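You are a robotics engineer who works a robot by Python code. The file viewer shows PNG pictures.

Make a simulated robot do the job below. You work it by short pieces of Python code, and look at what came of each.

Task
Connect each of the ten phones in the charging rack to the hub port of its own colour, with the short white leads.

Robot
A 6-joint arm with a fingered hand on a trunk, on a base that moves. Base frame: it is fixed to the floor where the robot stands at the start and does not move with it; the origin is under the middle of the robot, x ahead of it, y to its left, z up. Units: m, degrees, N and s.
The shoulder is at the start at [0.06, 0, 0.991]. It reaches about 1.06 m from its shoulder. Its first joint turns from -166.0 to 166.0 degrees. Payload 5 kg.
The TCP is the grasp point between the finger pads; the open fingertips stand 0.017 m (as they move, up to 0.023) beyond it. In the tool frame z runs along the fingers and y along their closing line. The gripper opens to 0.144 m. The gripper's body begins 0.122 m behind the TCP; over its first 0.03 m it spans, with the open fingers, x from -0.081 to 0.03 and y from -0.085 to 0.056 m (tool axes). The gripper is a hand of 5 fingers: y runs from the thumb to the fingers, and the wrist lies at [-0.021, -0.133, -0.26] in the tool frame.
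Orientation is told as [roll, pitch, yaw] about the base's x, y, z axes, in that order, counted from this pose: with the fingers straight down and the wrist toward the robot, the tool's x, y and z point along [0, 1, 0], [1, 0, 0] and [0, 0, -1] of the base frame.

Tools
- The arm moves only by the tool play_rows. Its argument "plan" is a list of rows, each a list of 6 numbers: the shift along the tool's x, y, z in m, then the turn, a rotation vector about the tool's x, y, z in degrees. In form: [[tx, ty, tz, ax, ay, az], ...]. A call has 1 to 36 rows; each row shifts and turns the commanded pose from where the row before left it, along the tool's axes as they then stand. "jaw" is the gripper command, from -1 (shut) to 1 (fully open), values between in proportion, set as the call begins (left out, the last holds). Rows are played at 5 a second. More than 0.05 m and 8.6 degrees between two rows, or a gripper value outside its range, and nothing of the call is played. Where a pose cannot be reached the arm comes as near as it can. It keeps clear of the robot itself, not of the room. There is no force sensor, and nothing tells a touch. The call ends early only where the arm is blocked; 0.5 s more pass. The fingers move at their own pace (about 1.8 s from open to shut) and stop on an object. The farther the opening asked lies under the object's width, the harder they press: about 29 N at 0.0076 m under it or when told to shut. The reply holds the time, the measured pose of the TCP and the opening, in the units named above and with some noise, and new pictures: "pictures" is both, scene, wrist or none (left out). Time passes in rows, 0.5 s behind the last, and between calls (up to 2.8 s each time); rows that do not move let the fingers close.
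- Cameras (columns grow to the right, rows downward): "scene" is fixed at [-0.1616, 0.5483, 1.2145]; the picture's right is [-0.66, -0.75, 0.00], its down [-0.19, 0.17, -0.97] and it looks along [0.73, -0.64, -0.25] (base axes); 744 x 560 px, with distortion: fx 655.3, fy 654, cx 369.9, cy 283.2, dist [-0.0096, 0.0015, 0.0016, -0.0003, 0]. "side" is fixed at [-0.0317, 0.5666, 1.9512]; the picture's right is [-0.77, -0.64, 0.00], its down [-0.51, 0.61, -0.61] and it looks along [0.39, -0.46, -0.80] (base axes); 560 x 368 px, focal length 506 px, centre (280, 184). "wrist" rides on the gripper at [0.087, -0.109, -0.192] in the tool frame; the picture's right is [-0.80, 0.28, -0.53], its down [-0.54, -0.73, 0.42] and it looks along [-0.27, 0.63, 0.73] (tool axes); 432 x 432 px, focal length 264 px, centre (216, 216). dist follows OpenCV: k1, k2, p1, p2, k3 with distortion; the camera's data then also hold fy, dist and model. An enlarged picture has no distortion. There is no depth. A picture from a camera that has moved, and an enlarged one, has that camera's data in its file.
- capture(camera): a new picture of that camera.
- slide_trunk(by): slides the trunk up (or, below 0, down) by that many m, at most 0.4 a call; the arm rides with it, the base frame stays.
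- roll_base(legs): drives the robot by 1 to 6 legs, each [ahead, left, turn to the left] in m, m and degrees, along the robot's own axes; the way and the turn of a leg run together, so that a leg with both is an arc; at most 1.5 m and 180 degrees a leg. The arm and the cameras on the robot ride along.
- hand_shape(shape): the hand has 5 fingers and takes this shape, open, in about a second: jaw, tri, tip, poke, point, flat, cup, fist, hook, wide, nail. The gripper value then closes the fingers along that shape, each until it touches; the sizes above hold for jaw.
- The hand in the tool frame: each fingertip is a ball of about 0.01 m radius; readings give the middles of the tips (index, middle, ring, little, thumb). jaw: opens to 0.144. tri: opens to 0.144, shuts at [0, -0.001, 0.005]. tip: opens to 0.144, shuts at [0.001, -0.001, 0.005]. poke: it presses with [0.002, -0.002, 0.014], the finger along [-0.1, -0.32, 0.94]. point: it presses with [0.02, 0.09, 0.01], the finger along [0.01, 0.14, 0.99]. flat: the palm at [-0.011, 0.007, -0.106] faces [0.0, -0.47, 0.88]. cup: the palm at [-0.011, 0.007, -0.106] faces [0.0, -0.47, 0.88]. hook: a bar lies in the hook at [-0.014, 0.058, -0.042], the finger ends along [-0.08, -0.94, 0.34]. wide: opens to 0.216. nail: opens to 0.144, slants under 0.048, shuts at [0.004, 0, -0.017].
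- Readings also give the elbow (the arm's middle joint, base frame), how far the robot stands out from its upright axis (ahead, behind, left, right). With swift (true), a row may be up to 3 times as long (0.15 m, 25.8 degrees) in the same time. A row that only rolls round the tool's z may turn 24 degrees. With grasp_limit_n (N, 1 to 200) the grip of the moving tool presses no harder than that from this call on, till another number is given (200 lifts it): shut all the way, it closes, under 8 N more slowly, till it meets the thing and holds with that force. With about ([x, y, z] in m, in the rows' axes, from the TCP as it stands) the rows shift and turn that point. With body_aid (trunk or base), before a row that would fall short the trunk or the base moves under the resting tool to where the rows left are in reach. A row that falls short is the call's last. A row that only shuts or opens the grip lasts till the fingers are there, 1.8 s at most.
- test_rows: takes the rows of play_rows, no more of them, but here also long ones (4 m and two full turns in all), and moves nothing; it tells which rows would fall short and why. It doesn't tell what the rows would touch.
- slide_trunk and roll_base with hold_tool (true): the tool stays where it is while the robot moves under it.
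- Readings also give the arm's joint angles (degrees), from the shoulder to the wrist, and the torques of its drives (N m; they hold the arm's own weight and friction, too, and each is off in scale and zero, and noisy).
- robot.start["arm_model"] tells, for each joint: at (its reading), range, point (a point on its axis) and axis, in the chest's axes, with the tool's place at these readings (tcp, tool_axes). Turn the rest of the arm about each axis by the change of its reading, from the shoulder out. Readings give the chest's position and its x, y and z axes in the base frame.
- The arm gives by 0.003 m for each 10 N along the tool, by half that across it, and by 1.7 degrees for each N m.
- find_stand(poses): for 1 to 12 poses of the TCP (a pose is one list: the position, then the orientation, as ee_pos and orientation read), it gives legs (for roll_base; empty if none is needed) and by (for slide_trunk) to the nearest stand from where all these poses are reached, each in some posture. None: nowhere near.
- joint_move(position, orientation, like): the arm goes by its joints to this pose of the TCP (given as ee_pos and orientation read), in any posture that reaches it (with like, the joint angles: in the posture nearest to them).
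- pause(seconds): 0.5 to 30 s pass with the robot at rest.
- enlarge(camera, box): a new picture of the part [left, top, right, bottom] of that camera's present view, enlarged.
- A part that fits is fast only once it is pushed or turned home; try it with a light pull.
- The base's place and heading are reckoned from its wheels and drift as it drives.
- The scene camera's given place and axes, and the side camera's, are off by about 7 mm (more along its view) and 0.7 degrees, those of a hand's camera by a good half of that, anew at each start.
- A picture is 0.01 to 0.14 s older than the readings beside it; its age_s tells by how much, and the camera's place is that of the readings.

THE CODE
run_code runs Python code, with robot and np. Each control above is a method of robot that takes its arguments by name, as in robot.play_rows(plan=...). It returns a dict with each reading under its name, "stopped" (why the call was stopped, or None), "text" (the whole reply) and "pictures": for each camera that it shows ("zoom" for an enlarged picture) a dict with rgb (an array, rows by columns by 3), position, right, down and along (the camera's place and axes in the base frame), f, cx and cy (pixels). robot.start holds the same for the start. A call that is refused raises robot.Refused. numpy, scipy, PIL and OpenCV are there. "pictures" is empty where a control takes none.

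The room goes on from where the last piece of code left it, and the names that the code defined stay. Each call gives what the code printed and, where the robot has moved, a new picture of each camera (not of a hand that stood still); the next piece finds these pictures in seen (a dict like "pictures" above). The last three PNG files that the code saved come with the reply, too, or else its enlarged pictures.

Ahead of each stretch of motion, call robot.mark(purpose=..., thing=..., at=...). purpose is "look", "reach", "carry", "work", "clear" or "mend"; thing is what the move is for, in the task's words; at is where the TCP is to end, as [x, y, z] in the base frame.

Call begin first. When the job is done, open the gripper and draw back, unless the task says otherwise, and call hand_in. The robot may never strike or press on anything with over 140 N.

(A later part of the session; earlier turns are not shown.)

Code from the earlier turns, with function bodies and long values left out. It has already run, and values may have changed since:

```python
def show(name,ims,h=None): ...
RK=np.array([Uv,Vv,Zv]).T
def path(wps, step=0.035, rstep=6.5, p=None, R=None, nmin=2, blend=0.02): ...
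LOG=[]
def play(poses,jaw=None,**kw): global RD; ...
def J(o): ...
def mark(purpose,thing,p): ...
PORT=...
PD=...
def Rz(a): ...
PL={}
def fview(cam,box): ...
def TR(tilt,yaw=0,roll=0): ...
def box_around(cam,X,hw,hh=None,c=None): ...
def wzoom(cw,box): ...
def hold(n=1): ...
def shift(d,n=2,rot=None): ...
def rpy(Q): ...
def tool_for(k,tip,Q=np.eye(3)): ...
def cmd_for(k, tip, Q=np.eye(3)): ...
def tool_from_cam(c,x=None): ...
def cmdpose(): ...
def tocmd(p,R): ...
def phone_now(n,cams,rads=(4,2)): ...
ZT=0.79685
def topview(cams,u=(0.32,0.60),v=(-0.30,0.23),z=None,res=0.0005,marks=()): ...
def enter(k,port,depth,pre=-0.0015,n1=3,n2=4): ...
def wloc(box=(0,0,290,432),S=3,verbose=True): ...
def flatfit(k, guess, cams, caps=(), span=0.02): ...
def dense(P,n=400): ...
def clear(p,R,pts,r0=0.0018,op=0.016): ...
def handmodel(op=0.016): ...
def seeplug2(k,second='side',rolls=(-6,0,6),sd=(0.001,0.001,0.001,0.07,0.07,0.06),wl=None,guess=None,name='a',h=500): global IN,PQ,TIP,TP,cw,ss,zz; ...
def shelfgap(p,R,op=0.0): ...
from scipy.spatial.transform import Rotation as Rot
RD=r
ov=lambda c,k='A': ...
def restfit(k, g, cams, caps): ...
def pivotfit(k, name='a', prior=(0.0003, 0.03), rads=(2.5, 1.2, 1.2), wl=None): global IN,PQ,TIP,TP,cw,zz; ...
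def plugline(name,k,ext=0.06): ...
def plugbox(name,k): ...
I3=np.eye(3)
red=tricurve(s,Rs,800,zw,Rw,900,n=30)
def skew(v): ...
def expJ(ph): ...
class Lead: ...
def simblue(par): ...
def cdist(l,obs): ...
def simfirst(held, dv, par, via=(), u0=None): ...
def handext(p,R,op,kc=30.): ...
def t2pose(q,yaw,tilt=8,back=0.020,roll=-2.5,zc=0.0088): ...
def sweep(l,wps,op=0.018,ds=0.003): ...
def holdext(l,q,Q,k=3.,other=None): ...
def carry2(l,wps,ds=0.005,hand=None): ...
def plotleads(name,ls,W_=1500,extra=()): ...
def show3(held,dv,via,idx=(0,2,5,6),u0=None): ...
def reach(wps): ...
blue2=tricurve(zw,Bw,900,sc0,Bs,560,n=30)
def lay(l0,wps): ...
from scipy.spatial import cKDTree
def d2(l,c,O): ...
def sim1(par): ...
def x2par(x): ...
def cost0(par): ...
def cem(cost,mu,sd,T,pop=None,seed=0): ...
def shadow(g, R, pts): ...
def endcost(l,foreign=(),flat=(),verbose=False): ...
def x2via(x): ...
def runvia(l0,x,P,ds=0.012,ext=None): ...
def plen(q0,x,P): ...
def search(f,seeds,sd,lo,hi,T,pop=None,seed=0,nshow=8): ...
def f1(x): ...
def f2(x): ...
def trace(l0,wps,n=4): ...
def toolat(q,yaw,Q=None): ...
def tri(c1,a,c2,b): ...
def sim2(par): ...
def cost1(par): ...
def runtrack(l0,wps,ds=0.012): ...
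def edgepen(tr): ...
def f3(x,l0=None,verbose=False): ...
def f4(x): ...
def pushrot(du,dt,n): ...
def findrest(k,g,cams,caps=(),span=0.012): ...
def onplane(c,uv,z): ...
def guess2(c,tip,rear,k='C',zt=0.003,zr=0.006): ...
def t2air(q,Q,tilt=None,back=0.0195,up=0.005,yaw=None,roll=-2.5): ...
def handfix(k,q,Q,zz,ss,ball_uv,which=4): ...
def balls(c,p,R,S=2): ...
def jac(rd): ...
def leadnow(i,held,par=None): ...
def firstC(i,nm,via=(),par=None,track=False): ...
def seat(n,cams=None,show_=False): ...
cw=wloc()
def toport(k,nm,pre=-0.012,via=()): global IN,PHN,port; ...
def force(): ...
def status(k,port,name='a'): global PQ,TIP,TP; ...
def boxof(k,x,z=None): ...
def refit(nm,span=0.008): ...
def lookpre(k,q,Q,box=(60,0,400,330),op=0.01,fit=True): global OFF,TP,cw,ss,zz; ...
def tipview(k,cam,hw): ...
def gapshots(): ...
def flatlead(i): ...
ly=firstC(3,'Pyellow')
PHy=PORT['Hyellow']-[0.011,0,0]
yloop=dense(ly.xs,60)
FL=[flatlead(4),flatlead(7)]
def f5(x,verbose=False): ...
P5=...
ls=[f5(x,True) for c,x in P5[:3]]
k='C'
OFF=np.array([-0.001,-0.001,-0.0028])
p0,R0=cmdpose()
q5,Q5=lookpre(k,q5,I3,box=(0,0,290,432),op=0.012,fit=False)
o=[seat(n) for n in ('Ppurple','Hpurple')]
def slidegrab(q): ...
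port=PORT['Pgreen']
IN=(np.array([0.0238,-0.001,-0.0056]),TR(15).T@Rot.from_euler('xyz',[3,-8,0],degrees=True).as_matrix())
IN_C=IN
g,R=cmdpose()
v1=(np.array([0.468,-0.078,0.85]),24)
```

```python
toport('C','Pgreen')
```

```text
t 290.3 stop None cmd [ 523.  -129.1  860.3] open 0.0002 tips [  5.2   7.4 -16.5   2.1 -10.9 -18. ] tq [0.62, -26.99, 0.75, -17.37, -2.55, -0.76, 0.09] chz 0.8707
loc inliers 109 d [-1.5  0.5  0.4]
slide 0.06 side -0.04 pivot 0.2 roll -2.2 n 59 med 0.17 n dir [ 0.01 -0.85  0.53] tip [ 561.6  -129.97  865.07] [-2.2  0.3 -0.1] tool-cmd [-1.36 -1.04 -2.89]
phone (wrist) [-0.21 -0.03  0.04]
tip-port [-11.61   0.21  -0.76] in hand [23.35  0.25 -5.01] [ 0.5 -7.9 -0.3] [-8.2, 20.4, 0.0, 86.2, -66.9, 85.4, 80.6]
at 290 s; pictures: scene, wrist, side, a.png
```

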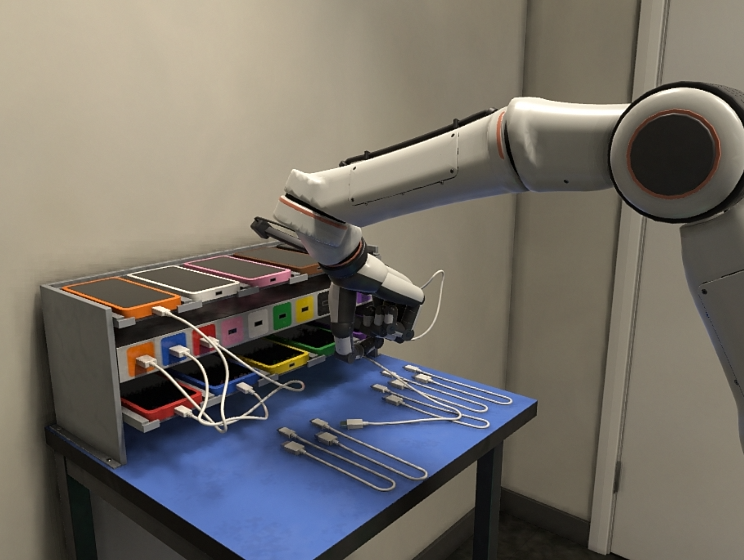

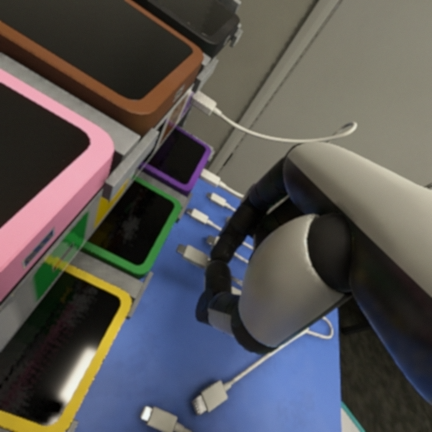

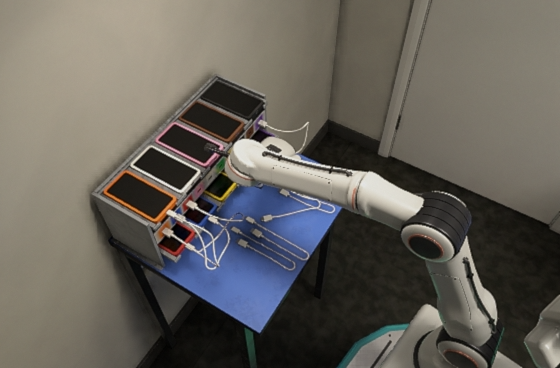

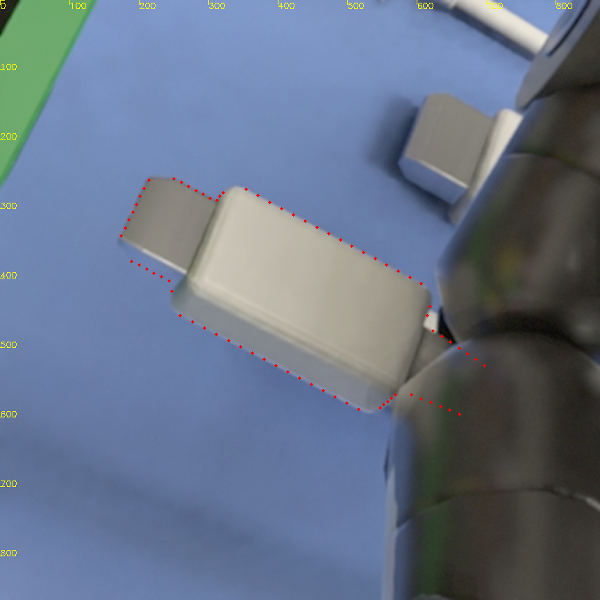

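```python
import inspect, time
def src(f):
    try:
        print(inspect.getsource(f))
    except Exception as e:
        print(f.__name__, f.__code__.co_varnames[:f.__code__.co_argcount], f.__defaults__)
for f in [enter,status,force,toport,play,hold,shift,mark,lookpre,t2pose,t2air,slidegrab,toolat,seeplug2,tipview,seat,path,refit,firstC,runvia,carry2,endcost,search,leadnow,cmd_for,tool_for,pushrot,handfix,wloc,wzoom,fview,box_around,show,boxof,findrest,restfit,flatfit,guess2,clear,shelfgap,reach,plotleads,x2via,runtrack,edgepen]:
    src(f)
print(k,port,IN,OFF)
print(RD['ee_pos'] if 'ee_pos' in RD else RD.keys())
```

```text
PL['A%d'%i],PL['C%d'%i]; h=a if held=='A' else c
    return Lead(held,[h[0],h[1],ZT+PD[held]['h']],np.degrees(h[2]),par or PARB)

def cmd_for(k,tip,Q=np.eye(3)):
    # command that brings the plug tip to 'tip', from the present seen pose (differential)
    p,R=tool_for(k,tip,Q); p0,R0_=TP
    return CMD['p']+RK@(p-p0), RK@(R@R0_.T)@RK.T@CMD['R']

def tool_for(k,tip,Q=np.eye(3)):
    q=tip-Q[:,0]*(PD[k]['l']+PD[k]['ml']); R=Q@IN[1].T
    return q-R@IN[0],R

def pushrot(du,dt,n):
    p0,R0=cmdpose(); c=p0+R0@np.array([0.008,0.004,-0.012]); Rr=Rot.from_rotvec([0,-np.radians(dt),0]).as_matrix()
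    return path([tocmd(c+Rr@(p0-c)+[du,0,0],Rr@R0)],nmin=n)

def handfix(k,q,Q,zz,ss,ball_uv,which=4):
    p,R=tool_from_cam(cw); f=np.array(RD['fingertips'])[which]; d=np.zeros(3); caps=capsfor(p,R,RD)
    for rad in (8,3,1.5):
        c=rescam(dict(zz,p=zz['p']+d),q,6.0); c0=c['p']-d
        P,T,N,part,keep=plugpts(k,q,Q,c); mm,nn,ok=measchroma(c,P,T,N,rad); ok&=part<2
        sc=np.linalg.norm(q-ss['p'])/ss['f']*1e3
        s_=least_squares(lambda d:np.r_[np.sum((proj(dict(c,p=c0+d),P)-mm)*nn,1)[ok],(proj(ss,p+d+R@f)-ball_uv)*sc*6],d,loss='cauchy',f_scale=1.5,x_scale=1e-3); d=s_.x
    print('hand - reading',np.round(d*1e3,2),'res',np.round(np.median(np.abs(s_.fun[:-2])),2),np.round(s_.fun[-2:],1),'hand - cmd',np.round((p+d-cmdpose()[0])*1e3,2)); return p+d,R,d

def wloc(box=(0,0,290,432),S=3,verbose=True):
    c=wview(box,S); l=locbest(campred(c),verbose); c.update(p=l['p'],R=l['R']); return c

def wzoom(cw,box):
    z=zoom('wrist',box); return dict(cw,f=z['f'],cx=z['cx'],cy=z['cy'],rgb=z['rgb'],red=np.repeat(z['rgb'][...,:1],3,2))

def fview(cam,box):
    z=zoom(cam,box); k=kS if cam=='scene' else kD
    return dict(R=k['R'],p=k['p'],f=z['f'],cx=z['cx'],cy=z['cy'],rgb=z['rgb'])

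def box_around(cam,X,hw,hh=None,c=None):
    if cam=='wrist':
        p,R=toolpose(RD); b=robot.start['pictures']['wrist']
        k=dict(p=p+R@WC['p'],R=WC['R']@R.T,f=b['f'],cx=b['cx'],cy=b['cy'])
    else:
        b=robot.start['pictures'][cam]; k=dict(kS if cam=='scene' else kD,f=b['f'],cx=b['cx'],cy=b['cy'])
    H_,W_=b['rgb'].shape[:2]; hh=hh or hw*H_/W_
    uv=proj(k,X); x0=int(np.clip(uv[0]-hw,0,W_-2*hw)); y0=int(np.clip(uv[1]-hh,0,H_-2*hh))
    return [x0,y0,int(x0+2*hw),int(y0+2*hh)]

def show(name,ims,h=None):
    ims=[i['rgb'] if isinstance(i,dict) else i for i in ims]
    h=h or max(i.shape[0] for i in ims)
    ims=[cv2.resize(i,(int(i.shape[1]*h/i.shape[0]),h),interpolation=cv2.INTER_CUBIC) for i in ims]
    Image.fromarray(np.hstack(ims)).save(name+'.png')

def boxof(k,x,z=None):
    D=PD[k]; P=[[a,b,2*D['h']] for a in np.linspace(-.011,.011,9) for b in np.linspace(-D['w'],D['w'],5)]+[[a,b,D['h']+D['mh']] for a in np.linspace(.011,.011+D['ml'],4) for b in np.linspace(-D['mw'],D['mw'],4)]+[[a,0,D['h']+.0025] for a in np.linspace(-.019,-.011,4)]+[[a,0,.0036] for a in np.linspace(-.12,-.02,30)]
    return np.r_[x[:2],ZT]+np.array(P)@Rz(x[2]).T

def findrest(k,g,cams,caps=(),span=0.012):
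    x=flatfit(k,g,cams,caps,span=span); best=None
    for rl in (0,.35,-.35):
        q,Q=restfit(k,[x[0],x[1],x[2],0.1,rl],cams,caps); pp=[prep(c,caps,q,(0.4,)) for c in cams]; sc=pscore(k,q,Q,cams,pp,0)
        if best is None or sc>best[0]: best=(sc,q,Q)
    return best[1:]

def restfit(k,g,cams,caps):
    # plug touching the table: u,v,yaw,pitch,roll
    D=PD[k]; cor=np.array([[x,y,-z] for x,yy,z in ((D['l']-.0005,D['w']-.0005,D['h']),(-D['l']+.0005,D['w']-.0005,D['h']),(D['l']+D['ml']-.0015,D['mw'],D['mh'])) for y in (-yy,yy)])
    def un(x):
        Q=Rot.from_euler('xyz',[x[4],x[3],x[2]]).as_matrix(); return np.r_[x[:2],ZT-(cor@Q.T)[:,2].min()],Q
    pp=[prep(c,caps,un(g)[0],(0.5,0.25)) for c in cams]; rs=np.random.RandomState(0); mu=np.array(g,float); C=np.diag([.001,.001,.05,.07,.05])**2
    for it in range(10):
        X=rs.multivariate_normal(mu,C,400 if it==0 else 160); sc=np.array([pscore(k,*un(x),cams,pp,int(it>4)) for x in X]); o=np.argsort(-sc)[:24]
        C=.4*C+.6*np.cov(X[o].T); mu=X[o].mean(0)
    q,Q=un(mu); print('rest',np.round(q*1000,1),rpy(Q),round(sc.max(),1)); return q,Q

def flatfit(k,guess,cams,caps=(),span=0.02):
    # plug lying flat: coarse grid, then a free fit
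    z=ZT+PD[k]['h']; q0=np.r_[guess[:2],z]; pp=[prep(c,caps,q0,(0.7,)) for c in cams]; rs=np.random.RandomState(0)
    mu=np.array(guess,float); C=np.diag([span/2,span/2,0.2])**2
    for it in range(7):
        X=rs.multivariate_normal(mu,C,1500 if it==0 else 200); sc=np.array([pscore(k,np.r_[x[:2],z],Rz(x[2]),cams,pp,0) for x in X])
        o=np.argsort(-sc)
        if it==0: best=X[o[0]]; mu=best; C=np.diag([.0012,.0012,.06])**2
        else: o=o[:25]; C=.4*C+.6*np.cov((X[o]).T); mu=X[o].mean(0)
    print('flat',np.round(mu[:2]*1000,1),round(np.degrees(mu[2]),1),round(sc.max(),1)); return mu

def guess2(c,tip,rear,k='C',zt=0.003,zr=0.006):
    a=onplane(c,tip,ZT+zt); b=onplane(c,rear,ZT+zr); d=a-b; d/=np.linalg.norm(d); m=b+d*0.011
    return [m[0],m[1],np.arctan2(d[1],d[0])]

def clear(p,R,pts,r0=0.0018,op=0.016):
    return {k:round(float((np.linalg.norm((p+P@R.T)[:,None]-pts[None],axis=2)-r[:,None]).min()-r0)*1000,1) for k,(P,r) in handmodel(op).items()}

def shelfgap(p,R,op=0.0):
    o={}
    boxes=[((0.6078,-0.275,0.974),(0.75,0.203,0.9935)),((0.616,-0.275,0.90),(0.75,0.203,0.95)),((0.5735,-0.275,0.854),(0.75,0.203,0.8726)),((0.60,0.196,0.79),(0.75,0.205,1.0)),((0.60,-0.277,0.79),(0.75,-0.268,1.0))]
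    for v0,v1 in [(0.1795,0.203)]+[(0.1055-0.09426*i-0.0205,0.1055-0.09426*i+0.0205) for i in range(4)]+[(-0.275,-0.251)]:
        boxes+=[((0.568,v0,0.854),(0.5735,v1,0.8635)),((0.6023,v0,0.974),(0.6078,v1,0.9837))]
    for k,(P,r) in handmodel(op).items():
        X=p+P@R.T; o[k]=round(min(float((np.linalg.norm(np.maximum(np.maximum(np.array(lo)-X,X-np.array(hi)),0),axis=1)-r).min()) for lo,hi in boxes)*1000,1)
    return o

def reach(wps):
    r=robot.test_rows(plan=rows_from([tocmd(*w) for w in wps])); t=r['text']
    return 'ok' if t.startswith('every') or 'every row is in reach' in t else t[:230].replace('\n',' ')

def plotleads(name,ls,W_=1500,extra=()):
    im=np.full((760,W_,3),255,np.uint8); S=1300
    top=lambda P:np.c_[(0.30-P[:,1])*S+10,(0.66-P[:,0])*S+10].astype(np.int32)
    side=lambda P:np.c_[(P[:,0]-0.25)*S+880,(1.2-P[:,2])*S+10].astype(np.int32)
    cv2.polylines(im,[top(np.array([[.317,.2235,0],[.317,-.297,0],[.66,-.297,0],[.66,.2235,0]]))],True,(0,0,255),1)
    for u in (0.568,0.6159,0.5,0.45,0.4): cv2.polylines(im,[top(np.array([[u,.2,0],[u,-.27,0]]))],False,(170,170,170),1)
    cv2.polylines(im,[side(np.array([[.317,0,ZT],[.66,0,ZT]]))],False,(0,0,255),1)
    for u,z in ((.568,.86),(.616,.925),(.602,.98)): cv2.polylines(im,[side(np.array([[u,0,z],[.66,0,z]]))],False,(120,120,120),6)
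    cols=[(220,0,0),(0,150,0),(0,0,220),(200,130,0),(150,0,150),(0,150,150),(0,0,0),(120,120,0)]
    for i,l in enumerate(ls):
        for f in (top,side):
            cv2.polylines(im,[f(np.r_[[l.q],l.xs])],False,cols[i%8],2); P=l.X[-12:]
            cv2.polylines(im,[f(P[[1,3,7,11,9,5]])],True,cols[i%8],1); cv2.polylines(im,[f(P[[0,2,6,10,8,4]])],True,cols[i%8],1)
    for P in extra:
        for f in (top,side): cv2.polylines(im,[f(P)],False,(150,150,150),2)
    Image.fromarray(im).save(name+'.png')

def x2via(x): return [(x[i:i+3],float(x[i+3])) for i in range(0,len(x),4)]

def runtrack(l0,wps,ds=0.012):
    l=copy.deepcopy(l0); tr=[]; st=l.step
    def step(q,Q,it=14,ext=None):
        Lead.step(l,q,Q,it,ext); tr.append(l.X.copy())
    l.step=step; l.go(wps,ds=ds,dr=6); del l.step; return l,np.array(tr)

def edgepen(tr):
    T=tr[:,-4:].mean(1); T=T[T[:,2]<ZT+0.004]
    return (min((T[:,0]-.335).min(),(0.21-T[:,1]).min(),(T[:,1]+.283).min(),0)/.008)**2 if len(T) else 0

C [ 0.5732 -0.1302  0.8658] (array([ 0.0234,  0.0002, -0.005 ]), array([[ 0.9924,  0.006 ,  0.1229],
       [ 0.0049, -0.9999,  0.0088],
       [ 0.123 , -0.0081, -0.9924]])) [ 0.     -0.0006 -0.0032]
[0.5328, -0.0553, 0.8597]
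at 290 s; pictures: none, as the robot has not moved
```

```python
mark('work','lead plug into the green phone',cmd_for(k,port+[0.007,0,0])[0])
T0=np.array(RD['joint torques'])
play(enter(k,port,0.0035,pre=-0.002))
dp=status(k,port)
```

```text
t 291.9 stop None cmd [ 538.2 -129.   860.9] open 0.0002 tips [  5.2   7.4 -16.5   2.1 -10.9 -18. ] tq [0.76, -28.04, 0.26, -19.3, -2.49, -1.72, 0.23] chz 0.8707
loc inliers 95 d [-1.2 -1.5  0.2]
slide -0.26 side 0.10 pivot -1.6 roll 0.3 n 54 med 0.15 n dir [-0.   -0.87  0.5 ] tip [ 574.3  -129.93  865.97] [0.3 0.9 1.1] tool-cmd [-3.58 -1.47 -2.2 ]
tip-port [1.08 0.25 0.14] F 4.8
at 292 s; pictures: scene, wrist, side, a.png
```

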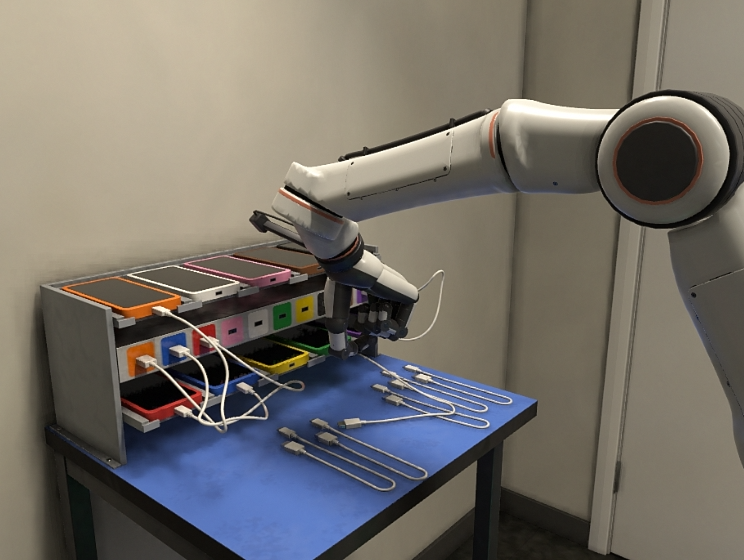

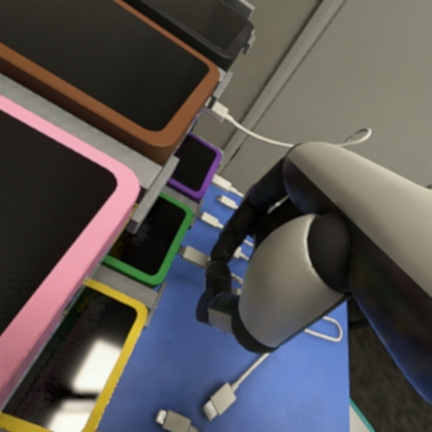

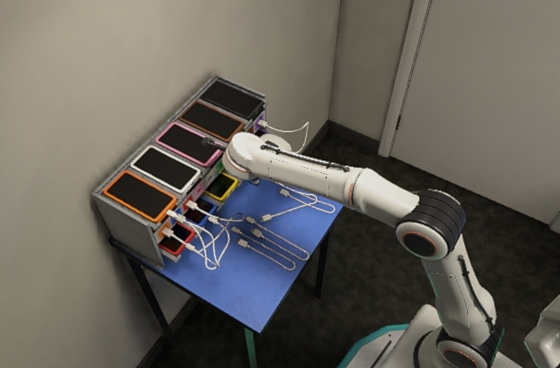

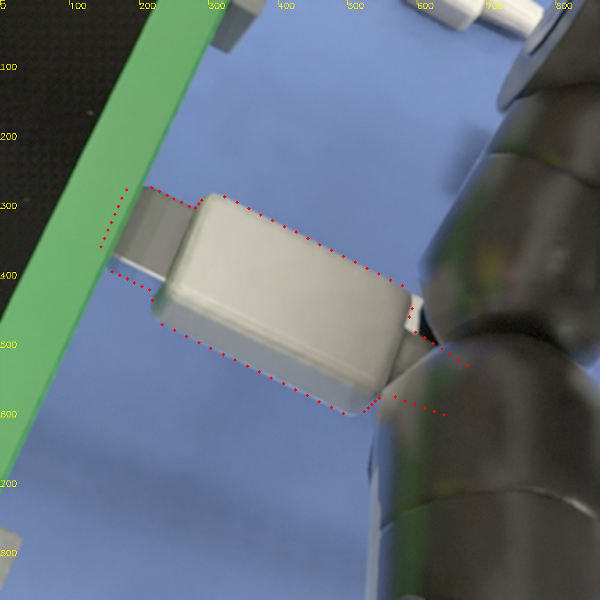

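```python
play(shift([0.004,0,0],n=3))
dp=status(k,port)
if dp>0.003 and force()<9:
    play(shift([0.0065,0,0],n=4)); dp=status(k,port,'b')
```

```text
t 292.8 stop None cmd [ 542.2 -129.   860.8] open 0.0002 tips [  5.2   7.4 -16.5   1.7 -11.5 -17.8] tq [-0.75, -27.97, -0.08, -20.43, -2.34, -2.8, 0.39] chz 0.8703
loc inliers 71 d [-2.  -0.7  0.8]
slide 0.16 side 0.11 pivot -2.0 roll 3.0 n 36 med 0.14 n dir [-0.01 -0.87  0.5 ] tip [ 578.36 -129.97  865.68] [2.9 0.7 1.5] tool-cmd [-3.9  -1.78 -2.67]
tip-port [ 5.14  0.21 -0.16] F 9.5
at 293 s; pictures: scene, wrist, side, a.png
```

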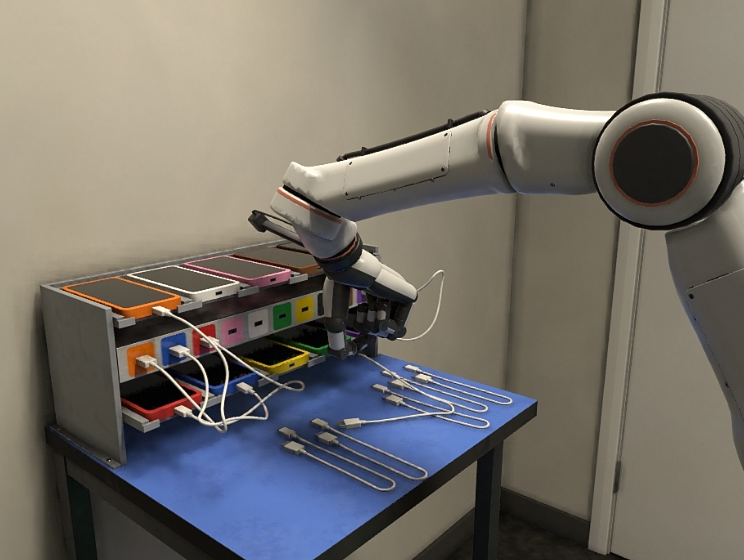

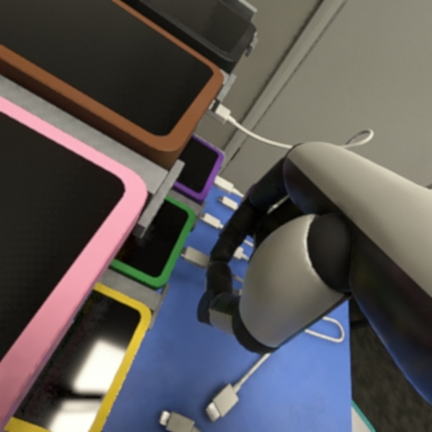

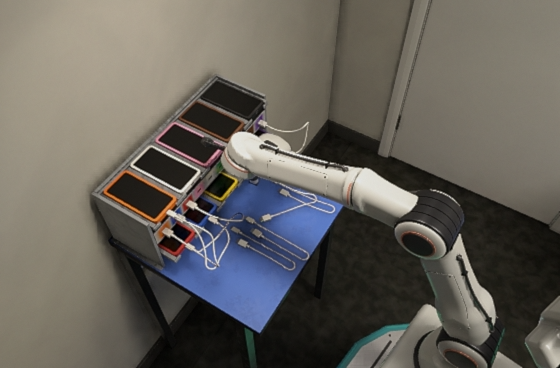

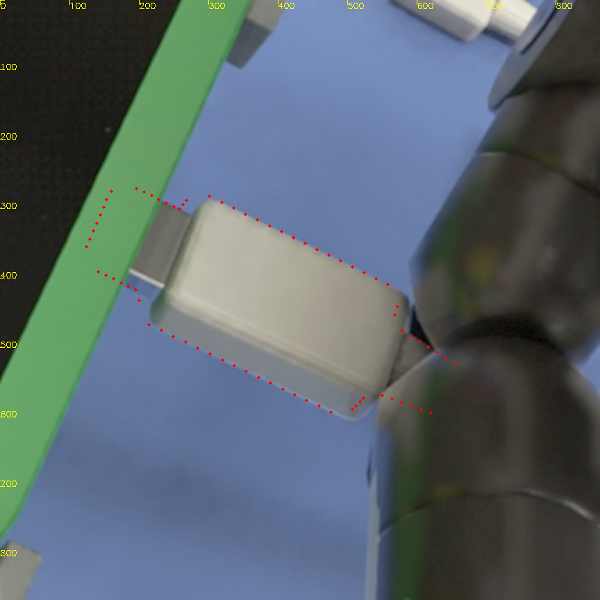

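```python
z1=wzoom(cw,box_around('wrist',port+[0.02,0,0],80))
print(np.round(phone_now('Pgreen',[z1])*[1e3,1e3,57.3],2), np.round(PHN*[1e3,1e3,57.3],2))
s1=fview('scene',box_around('scene',port,30))
show('a',[z1,s1],600)
print(PD['C'])
for c,r in LOG[-3:]: print(r['joint torques'], r['ee_pos'], r['joint angles'])
```

```text
[ 0.96 -0.06  0.08] [-0.21 -0.03  0.04]
{'l': 0.011, 'w': 0.006, 'h': 0.00335, 'r': 0.00145, 'ml': 0.0064, 'mw': np.float64(0.004132224564186209), 'mh': np.float64(0.0012870881441785014), 'c1': np.float64(0.0031877126213753658), 'c2': np.float64(0.00241123191178813), 'cl': 0.008, 'ch': np.float64(0.000503219928522519)}
[0.62, -26.99, 0.75, -17.37, -2.55, -0.76, 0.09] [0.5328, -0.0553, 0.8597] [-8.2, 20.4, 0.0, 86.2, -66.9, 85.4, 80.6]
[0.76, -28.04, 0.26, -19.3, -2.49, -1.72, 0.23] [0.5456, -0.0548, 0.8603] [-7.3, 22.3, 0.0, 82.6, -64.6, 85.5, 78.6]
[-0.75, -27.97, -0.08, -20.43, -2.34, -2.8, 0.39] [0.5497, -0.0545, 0.8612] [-7.2, 22.9, 0.0, 81.9, -64.6, 85.7, 78.4]
at 293 s; pictures: a.png
```

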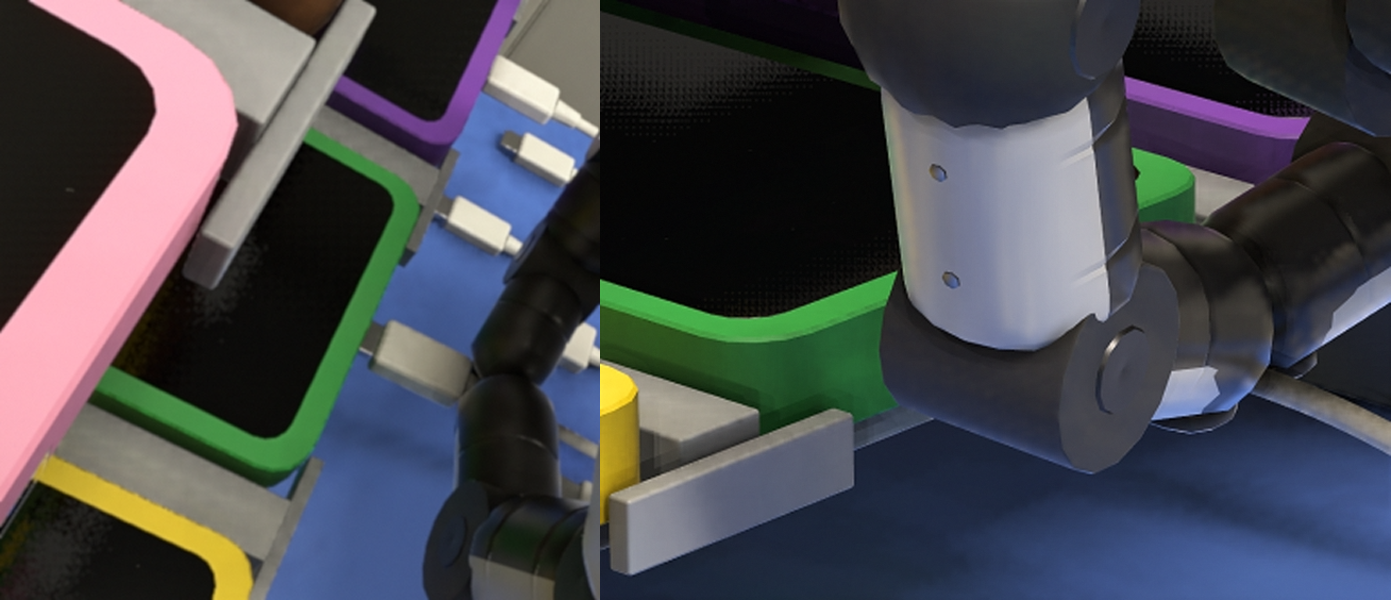

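```python
play(shift([0.0065,0,0],n=4)); dp=status(k,port)
```

```text
t 293.9 stop None cmd [ 548.7 -129.   860.8] open 0.0002 tips [  5.2   7.4 -16.5   1.7 -11.5 -17.8] tq [-2.55, -27.78, 0.09, -22.36, -2.63, -3.73, 0.54] chz 0.8703
loc inliers 53 d [-2.5 -0.9  0.2]
slide -0.24 side 0.21 pivot -2.8 roll 3.1 n 34 med 0.14 n dir [-0.01 -0.87  0.5 ] tip [ 582.18 -130.05  865.36] [3.1 1.1 2.1] tool-cmd [-6.19 -2.1  -2.75]
tip-port [ 8.96  0.14 -0.47] F 14.5
at 294 s; pictures: scene, wrist, side, a.png
```

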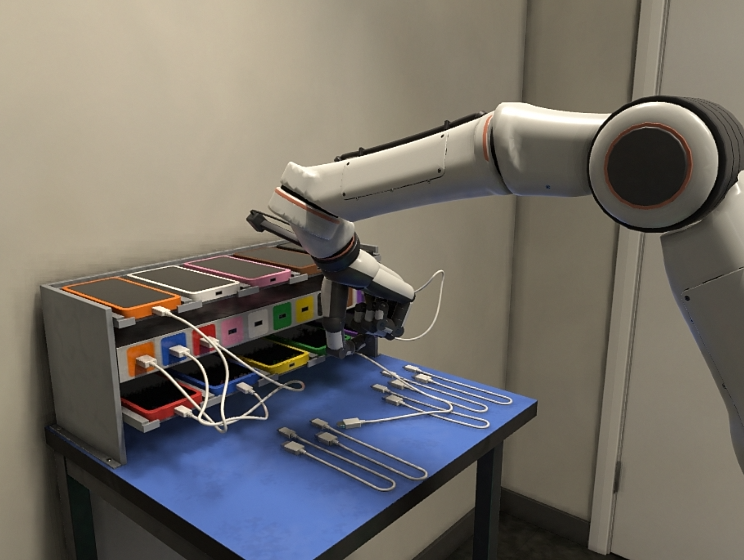

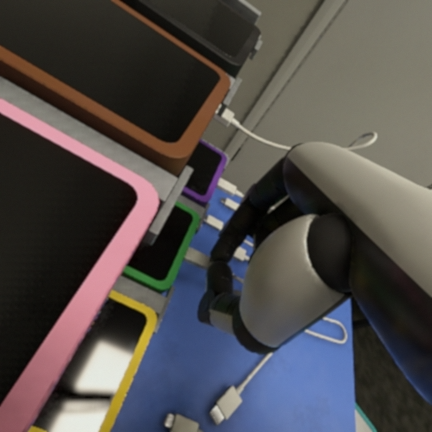

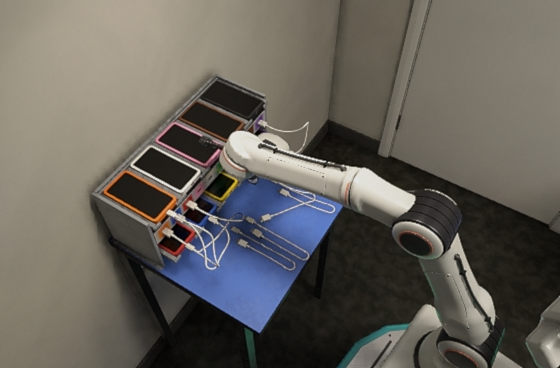

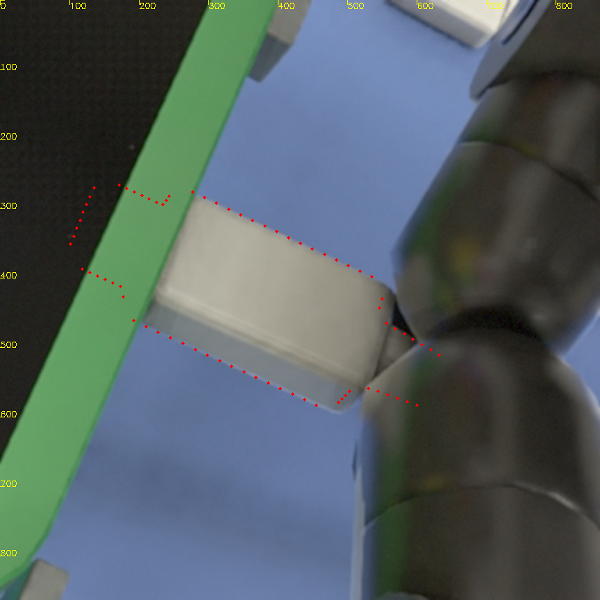

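```python
play(shift([-0.0085,0,0],n=3)); dp=status(k,port)
print(np.round(phone_now('Pgreen',[wzoom(cw,box_around('wrist',port+[0.02,0,0],80))])*[1e3,1e3,57.3],2))
```

```text
t 294.9 stop None cmd [ 540.2 -129.   860.8] open 0.0002 tips [  6.1   6.6 -16.2   3.1 -10.8 -18.3] tq [1.22, -28.91, 0.28, -18.43, -2.41, -0.64, 0.01] chz 0.8707
loc inliers 64 d [-1.5 -0.1  2.4]
slide 0.15 side -0.49 pivot -0.6 roll 4.9 n 41 med 0.19 n dir [-0.01 -0.87  0.5 ] tip [ 580.2  -129.63  865.81] [ 4.8 -0.1  0.4] tool-cmd [-0.03 -1.22 -2.76]
tip-port [ 6.99  0.56 -0.03] F 0.3
[ 0.02  0.38 -0.08]
at 295 s; pictures: scene, wrist, side, a.png
```

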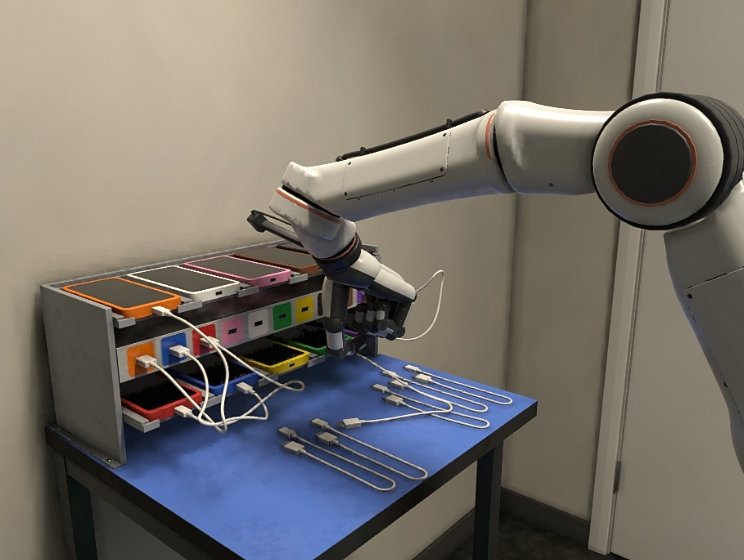

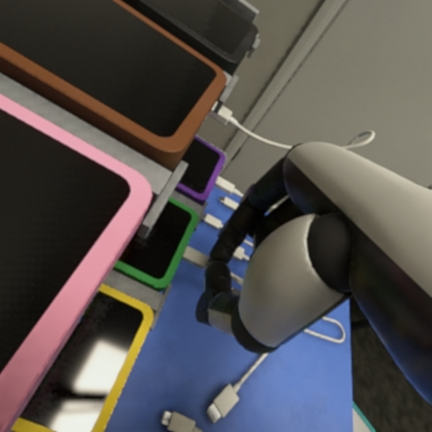

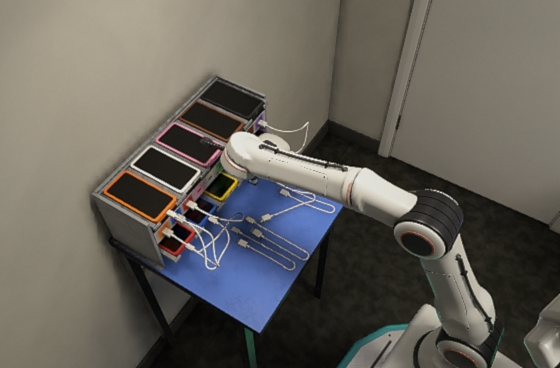

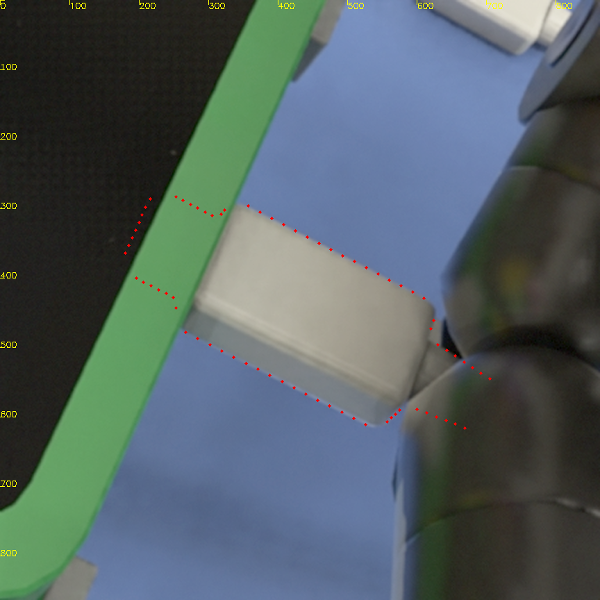

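```python
for nm in ('C3','A3','A4','C4'): refit(nm)
cs=fview('scene',[200,330,560,560]); cd=fview('side',[170,130,380,300])
show('a',topview([cs,cd]),560)
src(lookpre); 
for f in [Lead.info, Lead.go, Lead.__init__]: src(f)
```

```text
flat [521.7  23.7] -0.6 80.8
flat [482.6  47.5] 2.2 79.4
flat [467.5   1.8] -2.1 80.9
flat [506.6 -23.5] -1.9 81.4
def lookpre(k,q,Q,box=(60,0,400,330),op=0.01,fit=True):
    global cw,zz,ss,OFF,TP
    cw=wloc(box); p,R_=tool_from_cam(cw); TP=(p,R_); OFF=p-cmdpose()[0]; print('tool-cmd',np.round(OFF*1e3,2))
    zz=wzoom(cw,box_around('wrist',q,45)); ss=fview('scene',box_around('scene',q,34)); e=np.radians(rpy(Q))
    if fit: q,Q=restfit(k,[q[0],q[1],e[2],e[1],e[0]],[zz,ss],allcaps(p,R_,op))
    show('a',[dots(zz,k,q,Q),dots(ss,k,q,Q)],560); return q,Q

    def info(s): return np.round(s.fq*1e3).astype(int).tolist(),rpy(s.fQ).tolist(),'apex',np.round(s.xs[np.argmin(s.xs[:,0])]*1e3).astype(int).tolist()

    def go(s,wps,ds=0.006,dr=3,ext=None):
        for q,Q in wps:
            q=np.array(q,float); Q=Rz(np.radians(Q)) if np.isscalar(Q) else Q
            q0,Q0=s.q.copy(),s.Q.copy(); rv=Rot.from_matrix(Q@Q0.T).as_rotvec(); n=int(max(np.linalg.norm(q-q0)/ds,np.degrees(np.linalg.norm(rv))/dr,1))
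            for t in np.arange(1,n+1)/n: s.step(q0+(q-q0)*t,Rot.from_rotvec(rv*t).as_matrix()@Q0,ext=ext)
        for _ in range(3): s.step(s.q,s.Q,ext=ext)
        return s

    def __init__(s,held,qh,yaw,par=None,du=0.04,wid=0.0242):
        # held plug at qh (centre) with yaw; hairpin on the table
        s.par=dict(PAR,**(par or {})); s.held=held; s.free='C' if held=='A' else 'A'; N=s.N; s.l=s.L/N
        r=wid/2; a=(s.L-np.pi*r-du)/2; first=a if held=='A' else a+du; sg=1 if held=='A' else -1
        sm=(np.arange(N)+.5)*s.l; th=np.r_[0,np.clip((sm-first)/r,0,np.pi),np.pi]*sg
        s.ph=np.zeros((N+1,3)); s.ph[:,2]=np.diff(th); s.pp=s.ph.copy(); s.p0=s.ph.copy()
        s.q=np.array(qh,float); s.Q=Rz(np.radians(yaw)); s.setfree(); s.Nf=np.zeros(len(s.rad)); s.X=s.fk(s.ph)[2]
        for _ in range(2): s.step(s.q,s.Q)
at 295 s; pictures: none, as the robot has not moved
```

```python
for c,r in LOG[-14:]:
    print(r['time'] if 'time' in r else '', np.round(RK.T@(c['p']-tocmd(np.zeros(3),np.eye(3))[0])*1e3,1), r.get('opening'), rpy(TR(15)@ (RK.T@c['R']).T) )
print(PL['C5'], list(RD.keys()))
q=np.r_[PL['C3'][:2],ZT+PD['C']['h']]
for b,zc in ((0.0115,0.03),(0.0115,0.0135),(0.0205,0.0125),(0.0215,0.0105)):
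    g,R=t2pose(q,0,8,back=b,zc=zc)
    print(b,zc,clear(g,R,np.r_[boxof('A',PL['A3']),boxof('A',PL['A4']),boxof('C',PL['C4'])],op=0.012),clear(g,R,dense(red,200),op=0.012),clear(g,R,dense(blue2,200),op=0.012),shelfgap(g,R,0.012))
print(np.round(red*1e3)); print(np.round(blue2*1e3))
```

```text
[ 572.6 -242.5  916. ] 0.0 [-8.2 -5.4 -0.5]
 [ 581.6 -242.5  916. ] 0.0 [-8.2 -5.4 -0.5]
 [ 585.6 -242.5  916. ] 0.0 [-8.2 -5.4 -0.5]
 [ 589.1 -242.5  916. ] 0.0 [-8.2 -5.4 -0.5]
 [ 575.6 -242.5  916. ] 0.0 [-8.2 -5.4 -0.5]
 [507.  -75.8 809.5] 0.0126 [ 2.3 -6.9  0.1]
 [496.1 -76.1 791. ] 0.0127 [ 2.3 -6.9  0.1]
 [496.1 -76.1 791. ] 0.0002 [ 2.3 -6.9  0.1]
 [444.  -90.5 839. ] 0.0002 [  5.8  -6.  -24. ]
 [ 518.9 -131.   857.8] 0.0002 [ 2.9 -8.2  0.2]
 [ 534.1 -131.   858.3] 0.0002 [ 0.8 -7.9  0.1]
 [ 538.1 -131.   858.3] 0.0002 [ 0.8 -7.9  0.1]
 [ 544.6 -131.   858.3] 0.0002 [ 0.8 -7.9  0.1]
 [ 536.1 -131.   858.3] 0.0002 [ 0.8 -7.9  0.1]
[ 0.5227 -0.0734 -0.0054] ['stopped', 'text', 'clock', 'ee_pos', 'orientation', 'opening', 'shape', 'fingertips', 'joint angles', 'joint torques', 'elbow', "joints allow a turn about the tool's z of", 'trunk travel left (down, up)', 'robot x, y, heading', 'stands out', 'chest position', 'chest axes', 'pictures']
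0.0115 0.03 {'index': 20.1, 'thumb': 10.5, 'middle': 27.5, 'ring': 36.5, 'little': 50.1, 'palm': 97.6} {'index': 40.5, 'thumb': 0.7, 'middle': -1.1, 'ring': 5.8, 'little': 25.4, 'palm': 30.7} {'index': 41.6, 'thumb': -7.1, 'middle': 39.9, 'ring': 54.9, 'little': 69.5, 'palm': 70.6} {'index': 47.7, 'thumb': 50.6, 'middle': 69.4, 'ring': 94.8, 'little': 115.8, 'palm': 70.4}
0.0115 0.0135 {'index': 6.6, 'thumb': -4.0, 'middle': 11.6, 'ring': 20.5, 'little': 35.0, 'palm': 81.6} {'index': 38.9, 'thumb': -3.0, 'middle': 12.7, 'ring': 11.5, 'little': 26.2, 'palm': 15.3} {'index': 46.2, 'thumb': -14.7, 'middle': 34.5, 'ring': 50.0, 'little': 64.1, 'palm': 62.0} {'index': 50.8, 'thumb': 51.4, 'middle': 69.4, 'ring': 94.8, 'little': 114.4, 'palm': 62.1}
0.0205 0.0125 {'index': 3.0, 'thumb': -7.8, 'middle': 9.4, 'ring': 19.9, 'little': 34.2, 'palm': 81.9} {'index': 37.6, 'thumb': 1.0, 'middle': 12.6, 'ring': 19.4, 'little': 35.1, 'palm': 13.4} {'index': 48.0, 'thumb': -12.7, 'middle': 40.8, 'ring': 55.7, 'little': 70.1, 'palm': 65.5} {'index': 59.6, 'thumb': 60.4, 'middle': 78.4, 'ring': 103.8, 'little': 123.3, 'palm': 69.3}
0.0215 0.0105 {'index': 1.4, 'thumb': -9.6, 'middle': 7.4, 'ring': 18.2, 'little': 32.2, 'palm': 79.9} {'index': 37.5, 'thumb': 1.0, 'middle': 14.7, 'ring': 21.3, 'little': 36.5, 'palm': 11.4} {'index': 49.0, 'thumb': -12.5, 'middle': 41.0, 'ring': 55.9, 'little': 70.2, 'palm': 64.5} {'index': 61.0, 'thumb': 61.3, 'middle': 79.4, 'ring': 104.9, 'little': 124.2, 'palm': 69.3}
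[[544. 154. 865.]
 [538. 149. 860.]
 [538. 139. 853.]
 [539. 128. 846.]
 [538. 117. 842.]
 [536. 108. 841.]
 [533.  99. 842.]
 [529.  91. 845.]
 [526.  83. 849.]
 [523.  75. 853.]
 [520.  68. 858.]
 [518.  60. 862.]
 [515.  51. 866.]
 [511.  44. 870.]
 [507.  37. 875.]
 [502.  30. 880.]
 [496.  23. 883.]
 [481.  25. 884.]
 [482.  36. 880.]
 [487.  44. 884.]
 [493.  50. 888.]
 [502.  54. 890.]
 [510.  58. 893.]
 [518.  62. 896.]
 [526.  66. 900.]
 [534.  70. 905.]
 [542.  73. 909.]
 [550.  76. 914.]
 [558.  80. 919.]
 [565.  83. 924.]]
[[591. 115. 913.]
 [581. 119. 917.]
 [572. 123. 920.]
 [564. 128. 923.]
 [556. 132. 924.]
 [549. 135. 924.]
 [542. 137. 922.]
 [536. 139. 919.]
 [529. 140. 914.]
 [523. 141. 909.]
 [517. 143. 903.]
 [510. 145. 898.]
 [504. 149. 894.]
 [498. 153. 890.]
 [492. 157. 885.]
 [486. 161. 880.]
 [478. 164. 876.]
 [469. 163. 872.]
 [464. 154. 869.]
 [466. 142. 864.]
 [472. 130. 857.]
 [477. 115. 847.]
 [483.  98. 836.]
 [491.  85. 830.]
 [501.  74. 827.]
 [511.  64. 827.]
 [518.  59. 834.]
 [525.  57. 846.]
 [534.  54. 854.]
 [545.  51. 855.]]
at 295 s; pictures: none, as the robot has not moved
```

```python
lg=firstC(5,'Pgreen',via=[((0.467,-0.081,0.834),24)]); print(lg.info()); green=lg.xs.copy(); print(np.round(green[::3]*1e3))
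p0,R0=cmdpose(); g,R=t2pose(q,0,8,back=0.0115,zc=0.0135)
g1=g-OFF+[0,0,0.006]
wps=[(p0+[-0.003,0,0.02],R0),(p0+[-0.03,0.04,0.018],R),(g1+[0,-0.055,0.022],R),(g1+[0,-0.012,0.004],R),(g1,R)]
pp=path([tocmd(*w) for w in wps],step=0.025,blend=0.008)
def fromcmd(p,R_): return RK.T@(p-tocmd(np.zeros(3),np.eye(3))[0]),RK.T@R_
for P_ in pp:
    a,b=fromcmd(*P_); a=a+OFF
    print(np.round(a*1e3),'green',min(clear(a,b,dense(green,200),op=0.012).values()),'red',clear(a,b,dense(red,200),op=0.012),'tab',min(clear(a,b,np.r_[boxof('A',PL['A3']),boxof('A',PL['A4']),boxof('C',PL['C4'])],op=0.012).values()),min(shelfgap(a,b,0.012).values()))
hm=handmodel(0.012); print(np.round((g+hm['thumb'][0][::3]@R.T)*1e3), np.round(hm['thumb'][1][::3]*1e3))
```

```text
([464, -48, 800], [-0.7, -0.2, 62.3], 'apex', [396, -165, 798])
[[ 543. -130.  866.]
 [ 510. -134.  857.]
 [ 479. -142.  841.]
 [ 451. -154.  824.]
 [ 425. -172.  809.]
 [ 397. -177.  799.]
 [ 409. -146.  800.]
 [ 428. -116.  801.]
 [ 445.  -86.  800.]]
[ 534. -131.  868.] green 13.0 red {'index': 163.0, 'thumb': 92.7, 'middle': 145.0, 'ring': 140.4, 'little': 141.9, 'palm': 148.3} tab 91.0 29.0
[ 525. -120.  874.] green 15.7 red {'index': 150.1, 'thumb': 80.9, 'middle': 135.1, 'ring': 131.2, 'little': 134.0, 'palm': 145.3} tab 90.7 39.1
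[511. -99. 873.] green 22.1 red {'index': 126.4, 'thumb': 56.7, 'middle': 113.5, 'ring': 111.9, 'little': 117.3, 'palm': 131.8} tab 82.7 51.0
[506. -77. 859.] green 24.7 red {'index': 104.2, 'thumb': 31.3, 'middle': 87.6, 'ring': 88.5, 'little': 95.7, 'palm': 108.9} tab 63.8 51.4
[506. -56. 839.] green 26.7 red {'index': 86.7, 'thumb': 5.4, 'middle': 60.5, 'ring': 63.1, 'little': 72.0, 'palm': 81.4} tab 39.1 50.1
[505. -35. 820.] green 32.4 red {'index': 75.4, 'thumb': -17.9, 'middle': 36.8, 'ring': 39.8, 'little': 50.8, 'palm': 56.7} tab 19.3 50.2
[505. -12. 809.] green 49.2 red {'index': 64.8, 'thumb': -16.3, 'middle': 15.9, 'ring': 20.5, 'little': 34.8, 'palm': 40.3} tab 10.1 51.2
[505.   7. 801.] green 49.7 red {'index': 54.2, 'thumb': -12.6, 'middle': 7.9, 'ring': 12.0, 'little': 28.5, 'palm': 27.1} tab 4.6 53.1
[505.  20. 797.] green 53.8 red {'index': 41.2, 'thumb': -2.7, 'middle': 8.9, 'ring': 12.1, 'little': 28.7, 'palm': 19.0} tab -2.0 53.9
[[509.  41. 809.]
 [508.  51. 813.]
 [506.  60. 816.]
 [505.  70. 819.]
 [503.  75. 828.]
 [502.  77. 838.]
 [500.  79. 849.]
 [499.  80. 861.]
 [497.  77. 877.]
 [494.  75. 894.]
 [492.  73. 910.]] [11. 12. 14. 15. 15. 16. 17. 18. 21. 23. 26.]
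at 295 s; pictures: none, as the robot has not moved
```

```python
mark('clear','lead in the green phone',tocmd(*wps[0])[0])
play(hold(2),jaw=J(0.012))
mark('reach','phone plug of the lead for the yellow phone',tocmd(g-OFF,R)[0])
OFF=np.array([0,-0.0008,-0.003])
g1=g-OFF+[0,0,0.005]
wps=[(p0+[-0.003,0,0.02],R0),(p0+[-0.03,0.04,0.018],R),(g1+[0,-0.055,0.024],R),(g1+[0,-0.012,0.005],R),(g1,R)]
play(path([tocmd(*w) for w in wps],step=0.025,blend=0.008))
k='C'; q,Q=lookpre(k,q,Rz(PL['C3'][2]),op=0.012)
```

```text
t 296.3 stop None cmd [ 540.2 -129.   860.8] open 0.0118 tips [  5.   17.4 -16.4   3.4 -16.9 -18.2] tq [0.43, -28.11, -0.37, -18.23, -2.42, -0.74, 0.01] chz 0.8707
t 298.7 stop None cmd [508.8  23.3 801. ] open 0.0118 tips [  5.   17.4 -16.4   3.4 -16.9 -18.2] tq [1.14, -27.2, 0.53, -17.57, -2.38, -0.28, -0.05] chz 0.8707
loc inliers 150 d [-1.2 -0.5  0.4]
tool-cmd [-0.8  -1.45 -3.28]
rest [520.8  23.9 800.9] [ 5.4 -1.  -1.8] 6.7
at 299 s; pictures: scene, wrist, side, a.png
```

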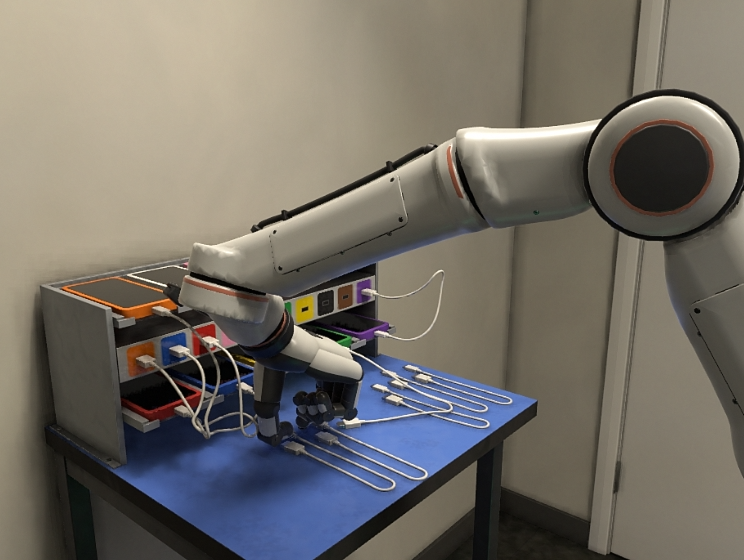

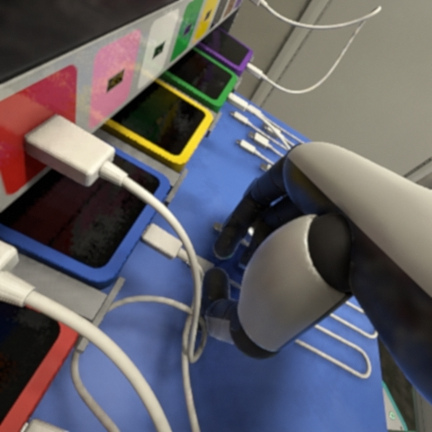

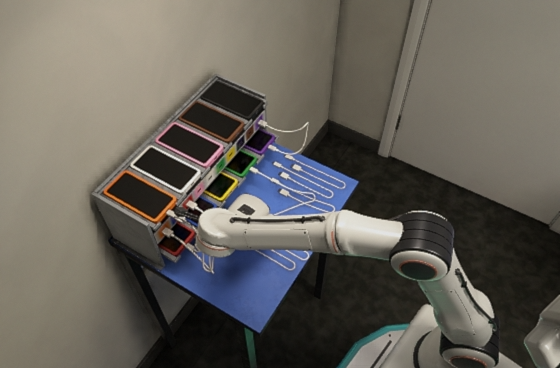

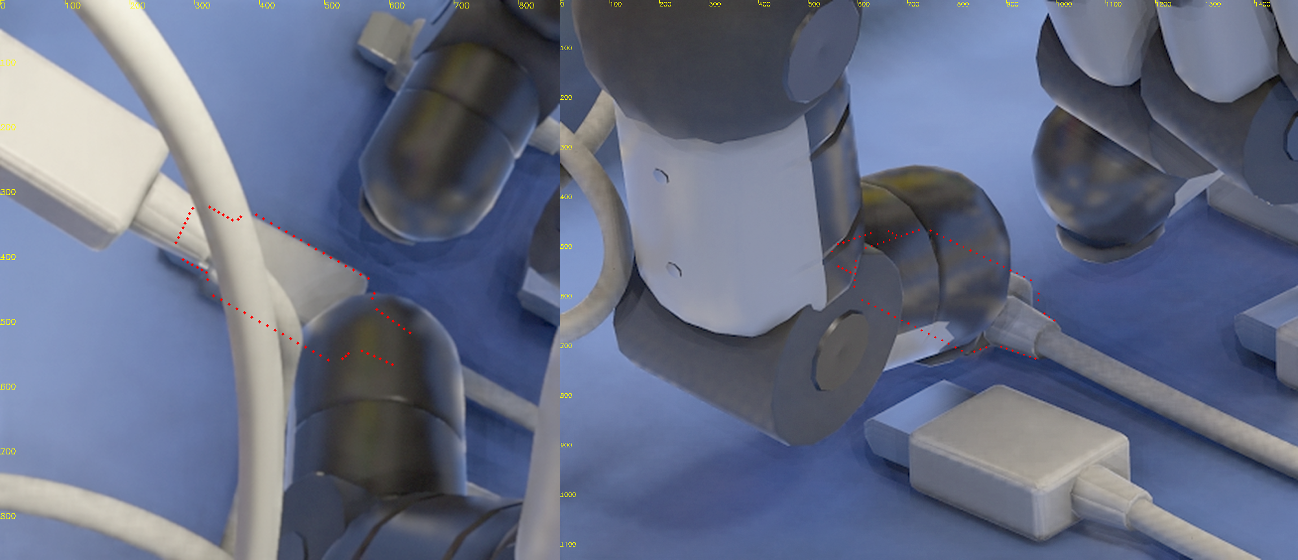

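```python
q=np.r_[PL['C3'][:2],ZT+PD['C']['h']]
slidegrab(q)
IN=IN_C
cw=wloc((60,0,400,330)); p,R_=tool_from_cam(cw); TP=(p,R_)
show('a',[wzoom(cw,box_around('wrist',q,45)),fview('scene',box_around('scene',q,34))],560)
```

```text
t 299.8 stop None cmd [499.6  23.9 793.3] open 0.0122 tips [  5.   17.4 -16.4   4.6 -17.5 -17.5] tq [1.23, -25.28, 0.2, -16.04, -2.13, -0.04, -0.07] chz 0.8707
t 301.4 stop None cmd [499.6  23.9 793.3] open 0.0024 tips [  4.3  10.6 -15.3   2.6 -12.7 -17.9] tq [0.76, -25.43, -0.24, -16.09, -2.14, -0.23, -0.03] chz 0.8707
loc inliers 111 d [-0.5 -1.2  1. ]
at 301 s; pictures: scene, wrist, side, a.png
```

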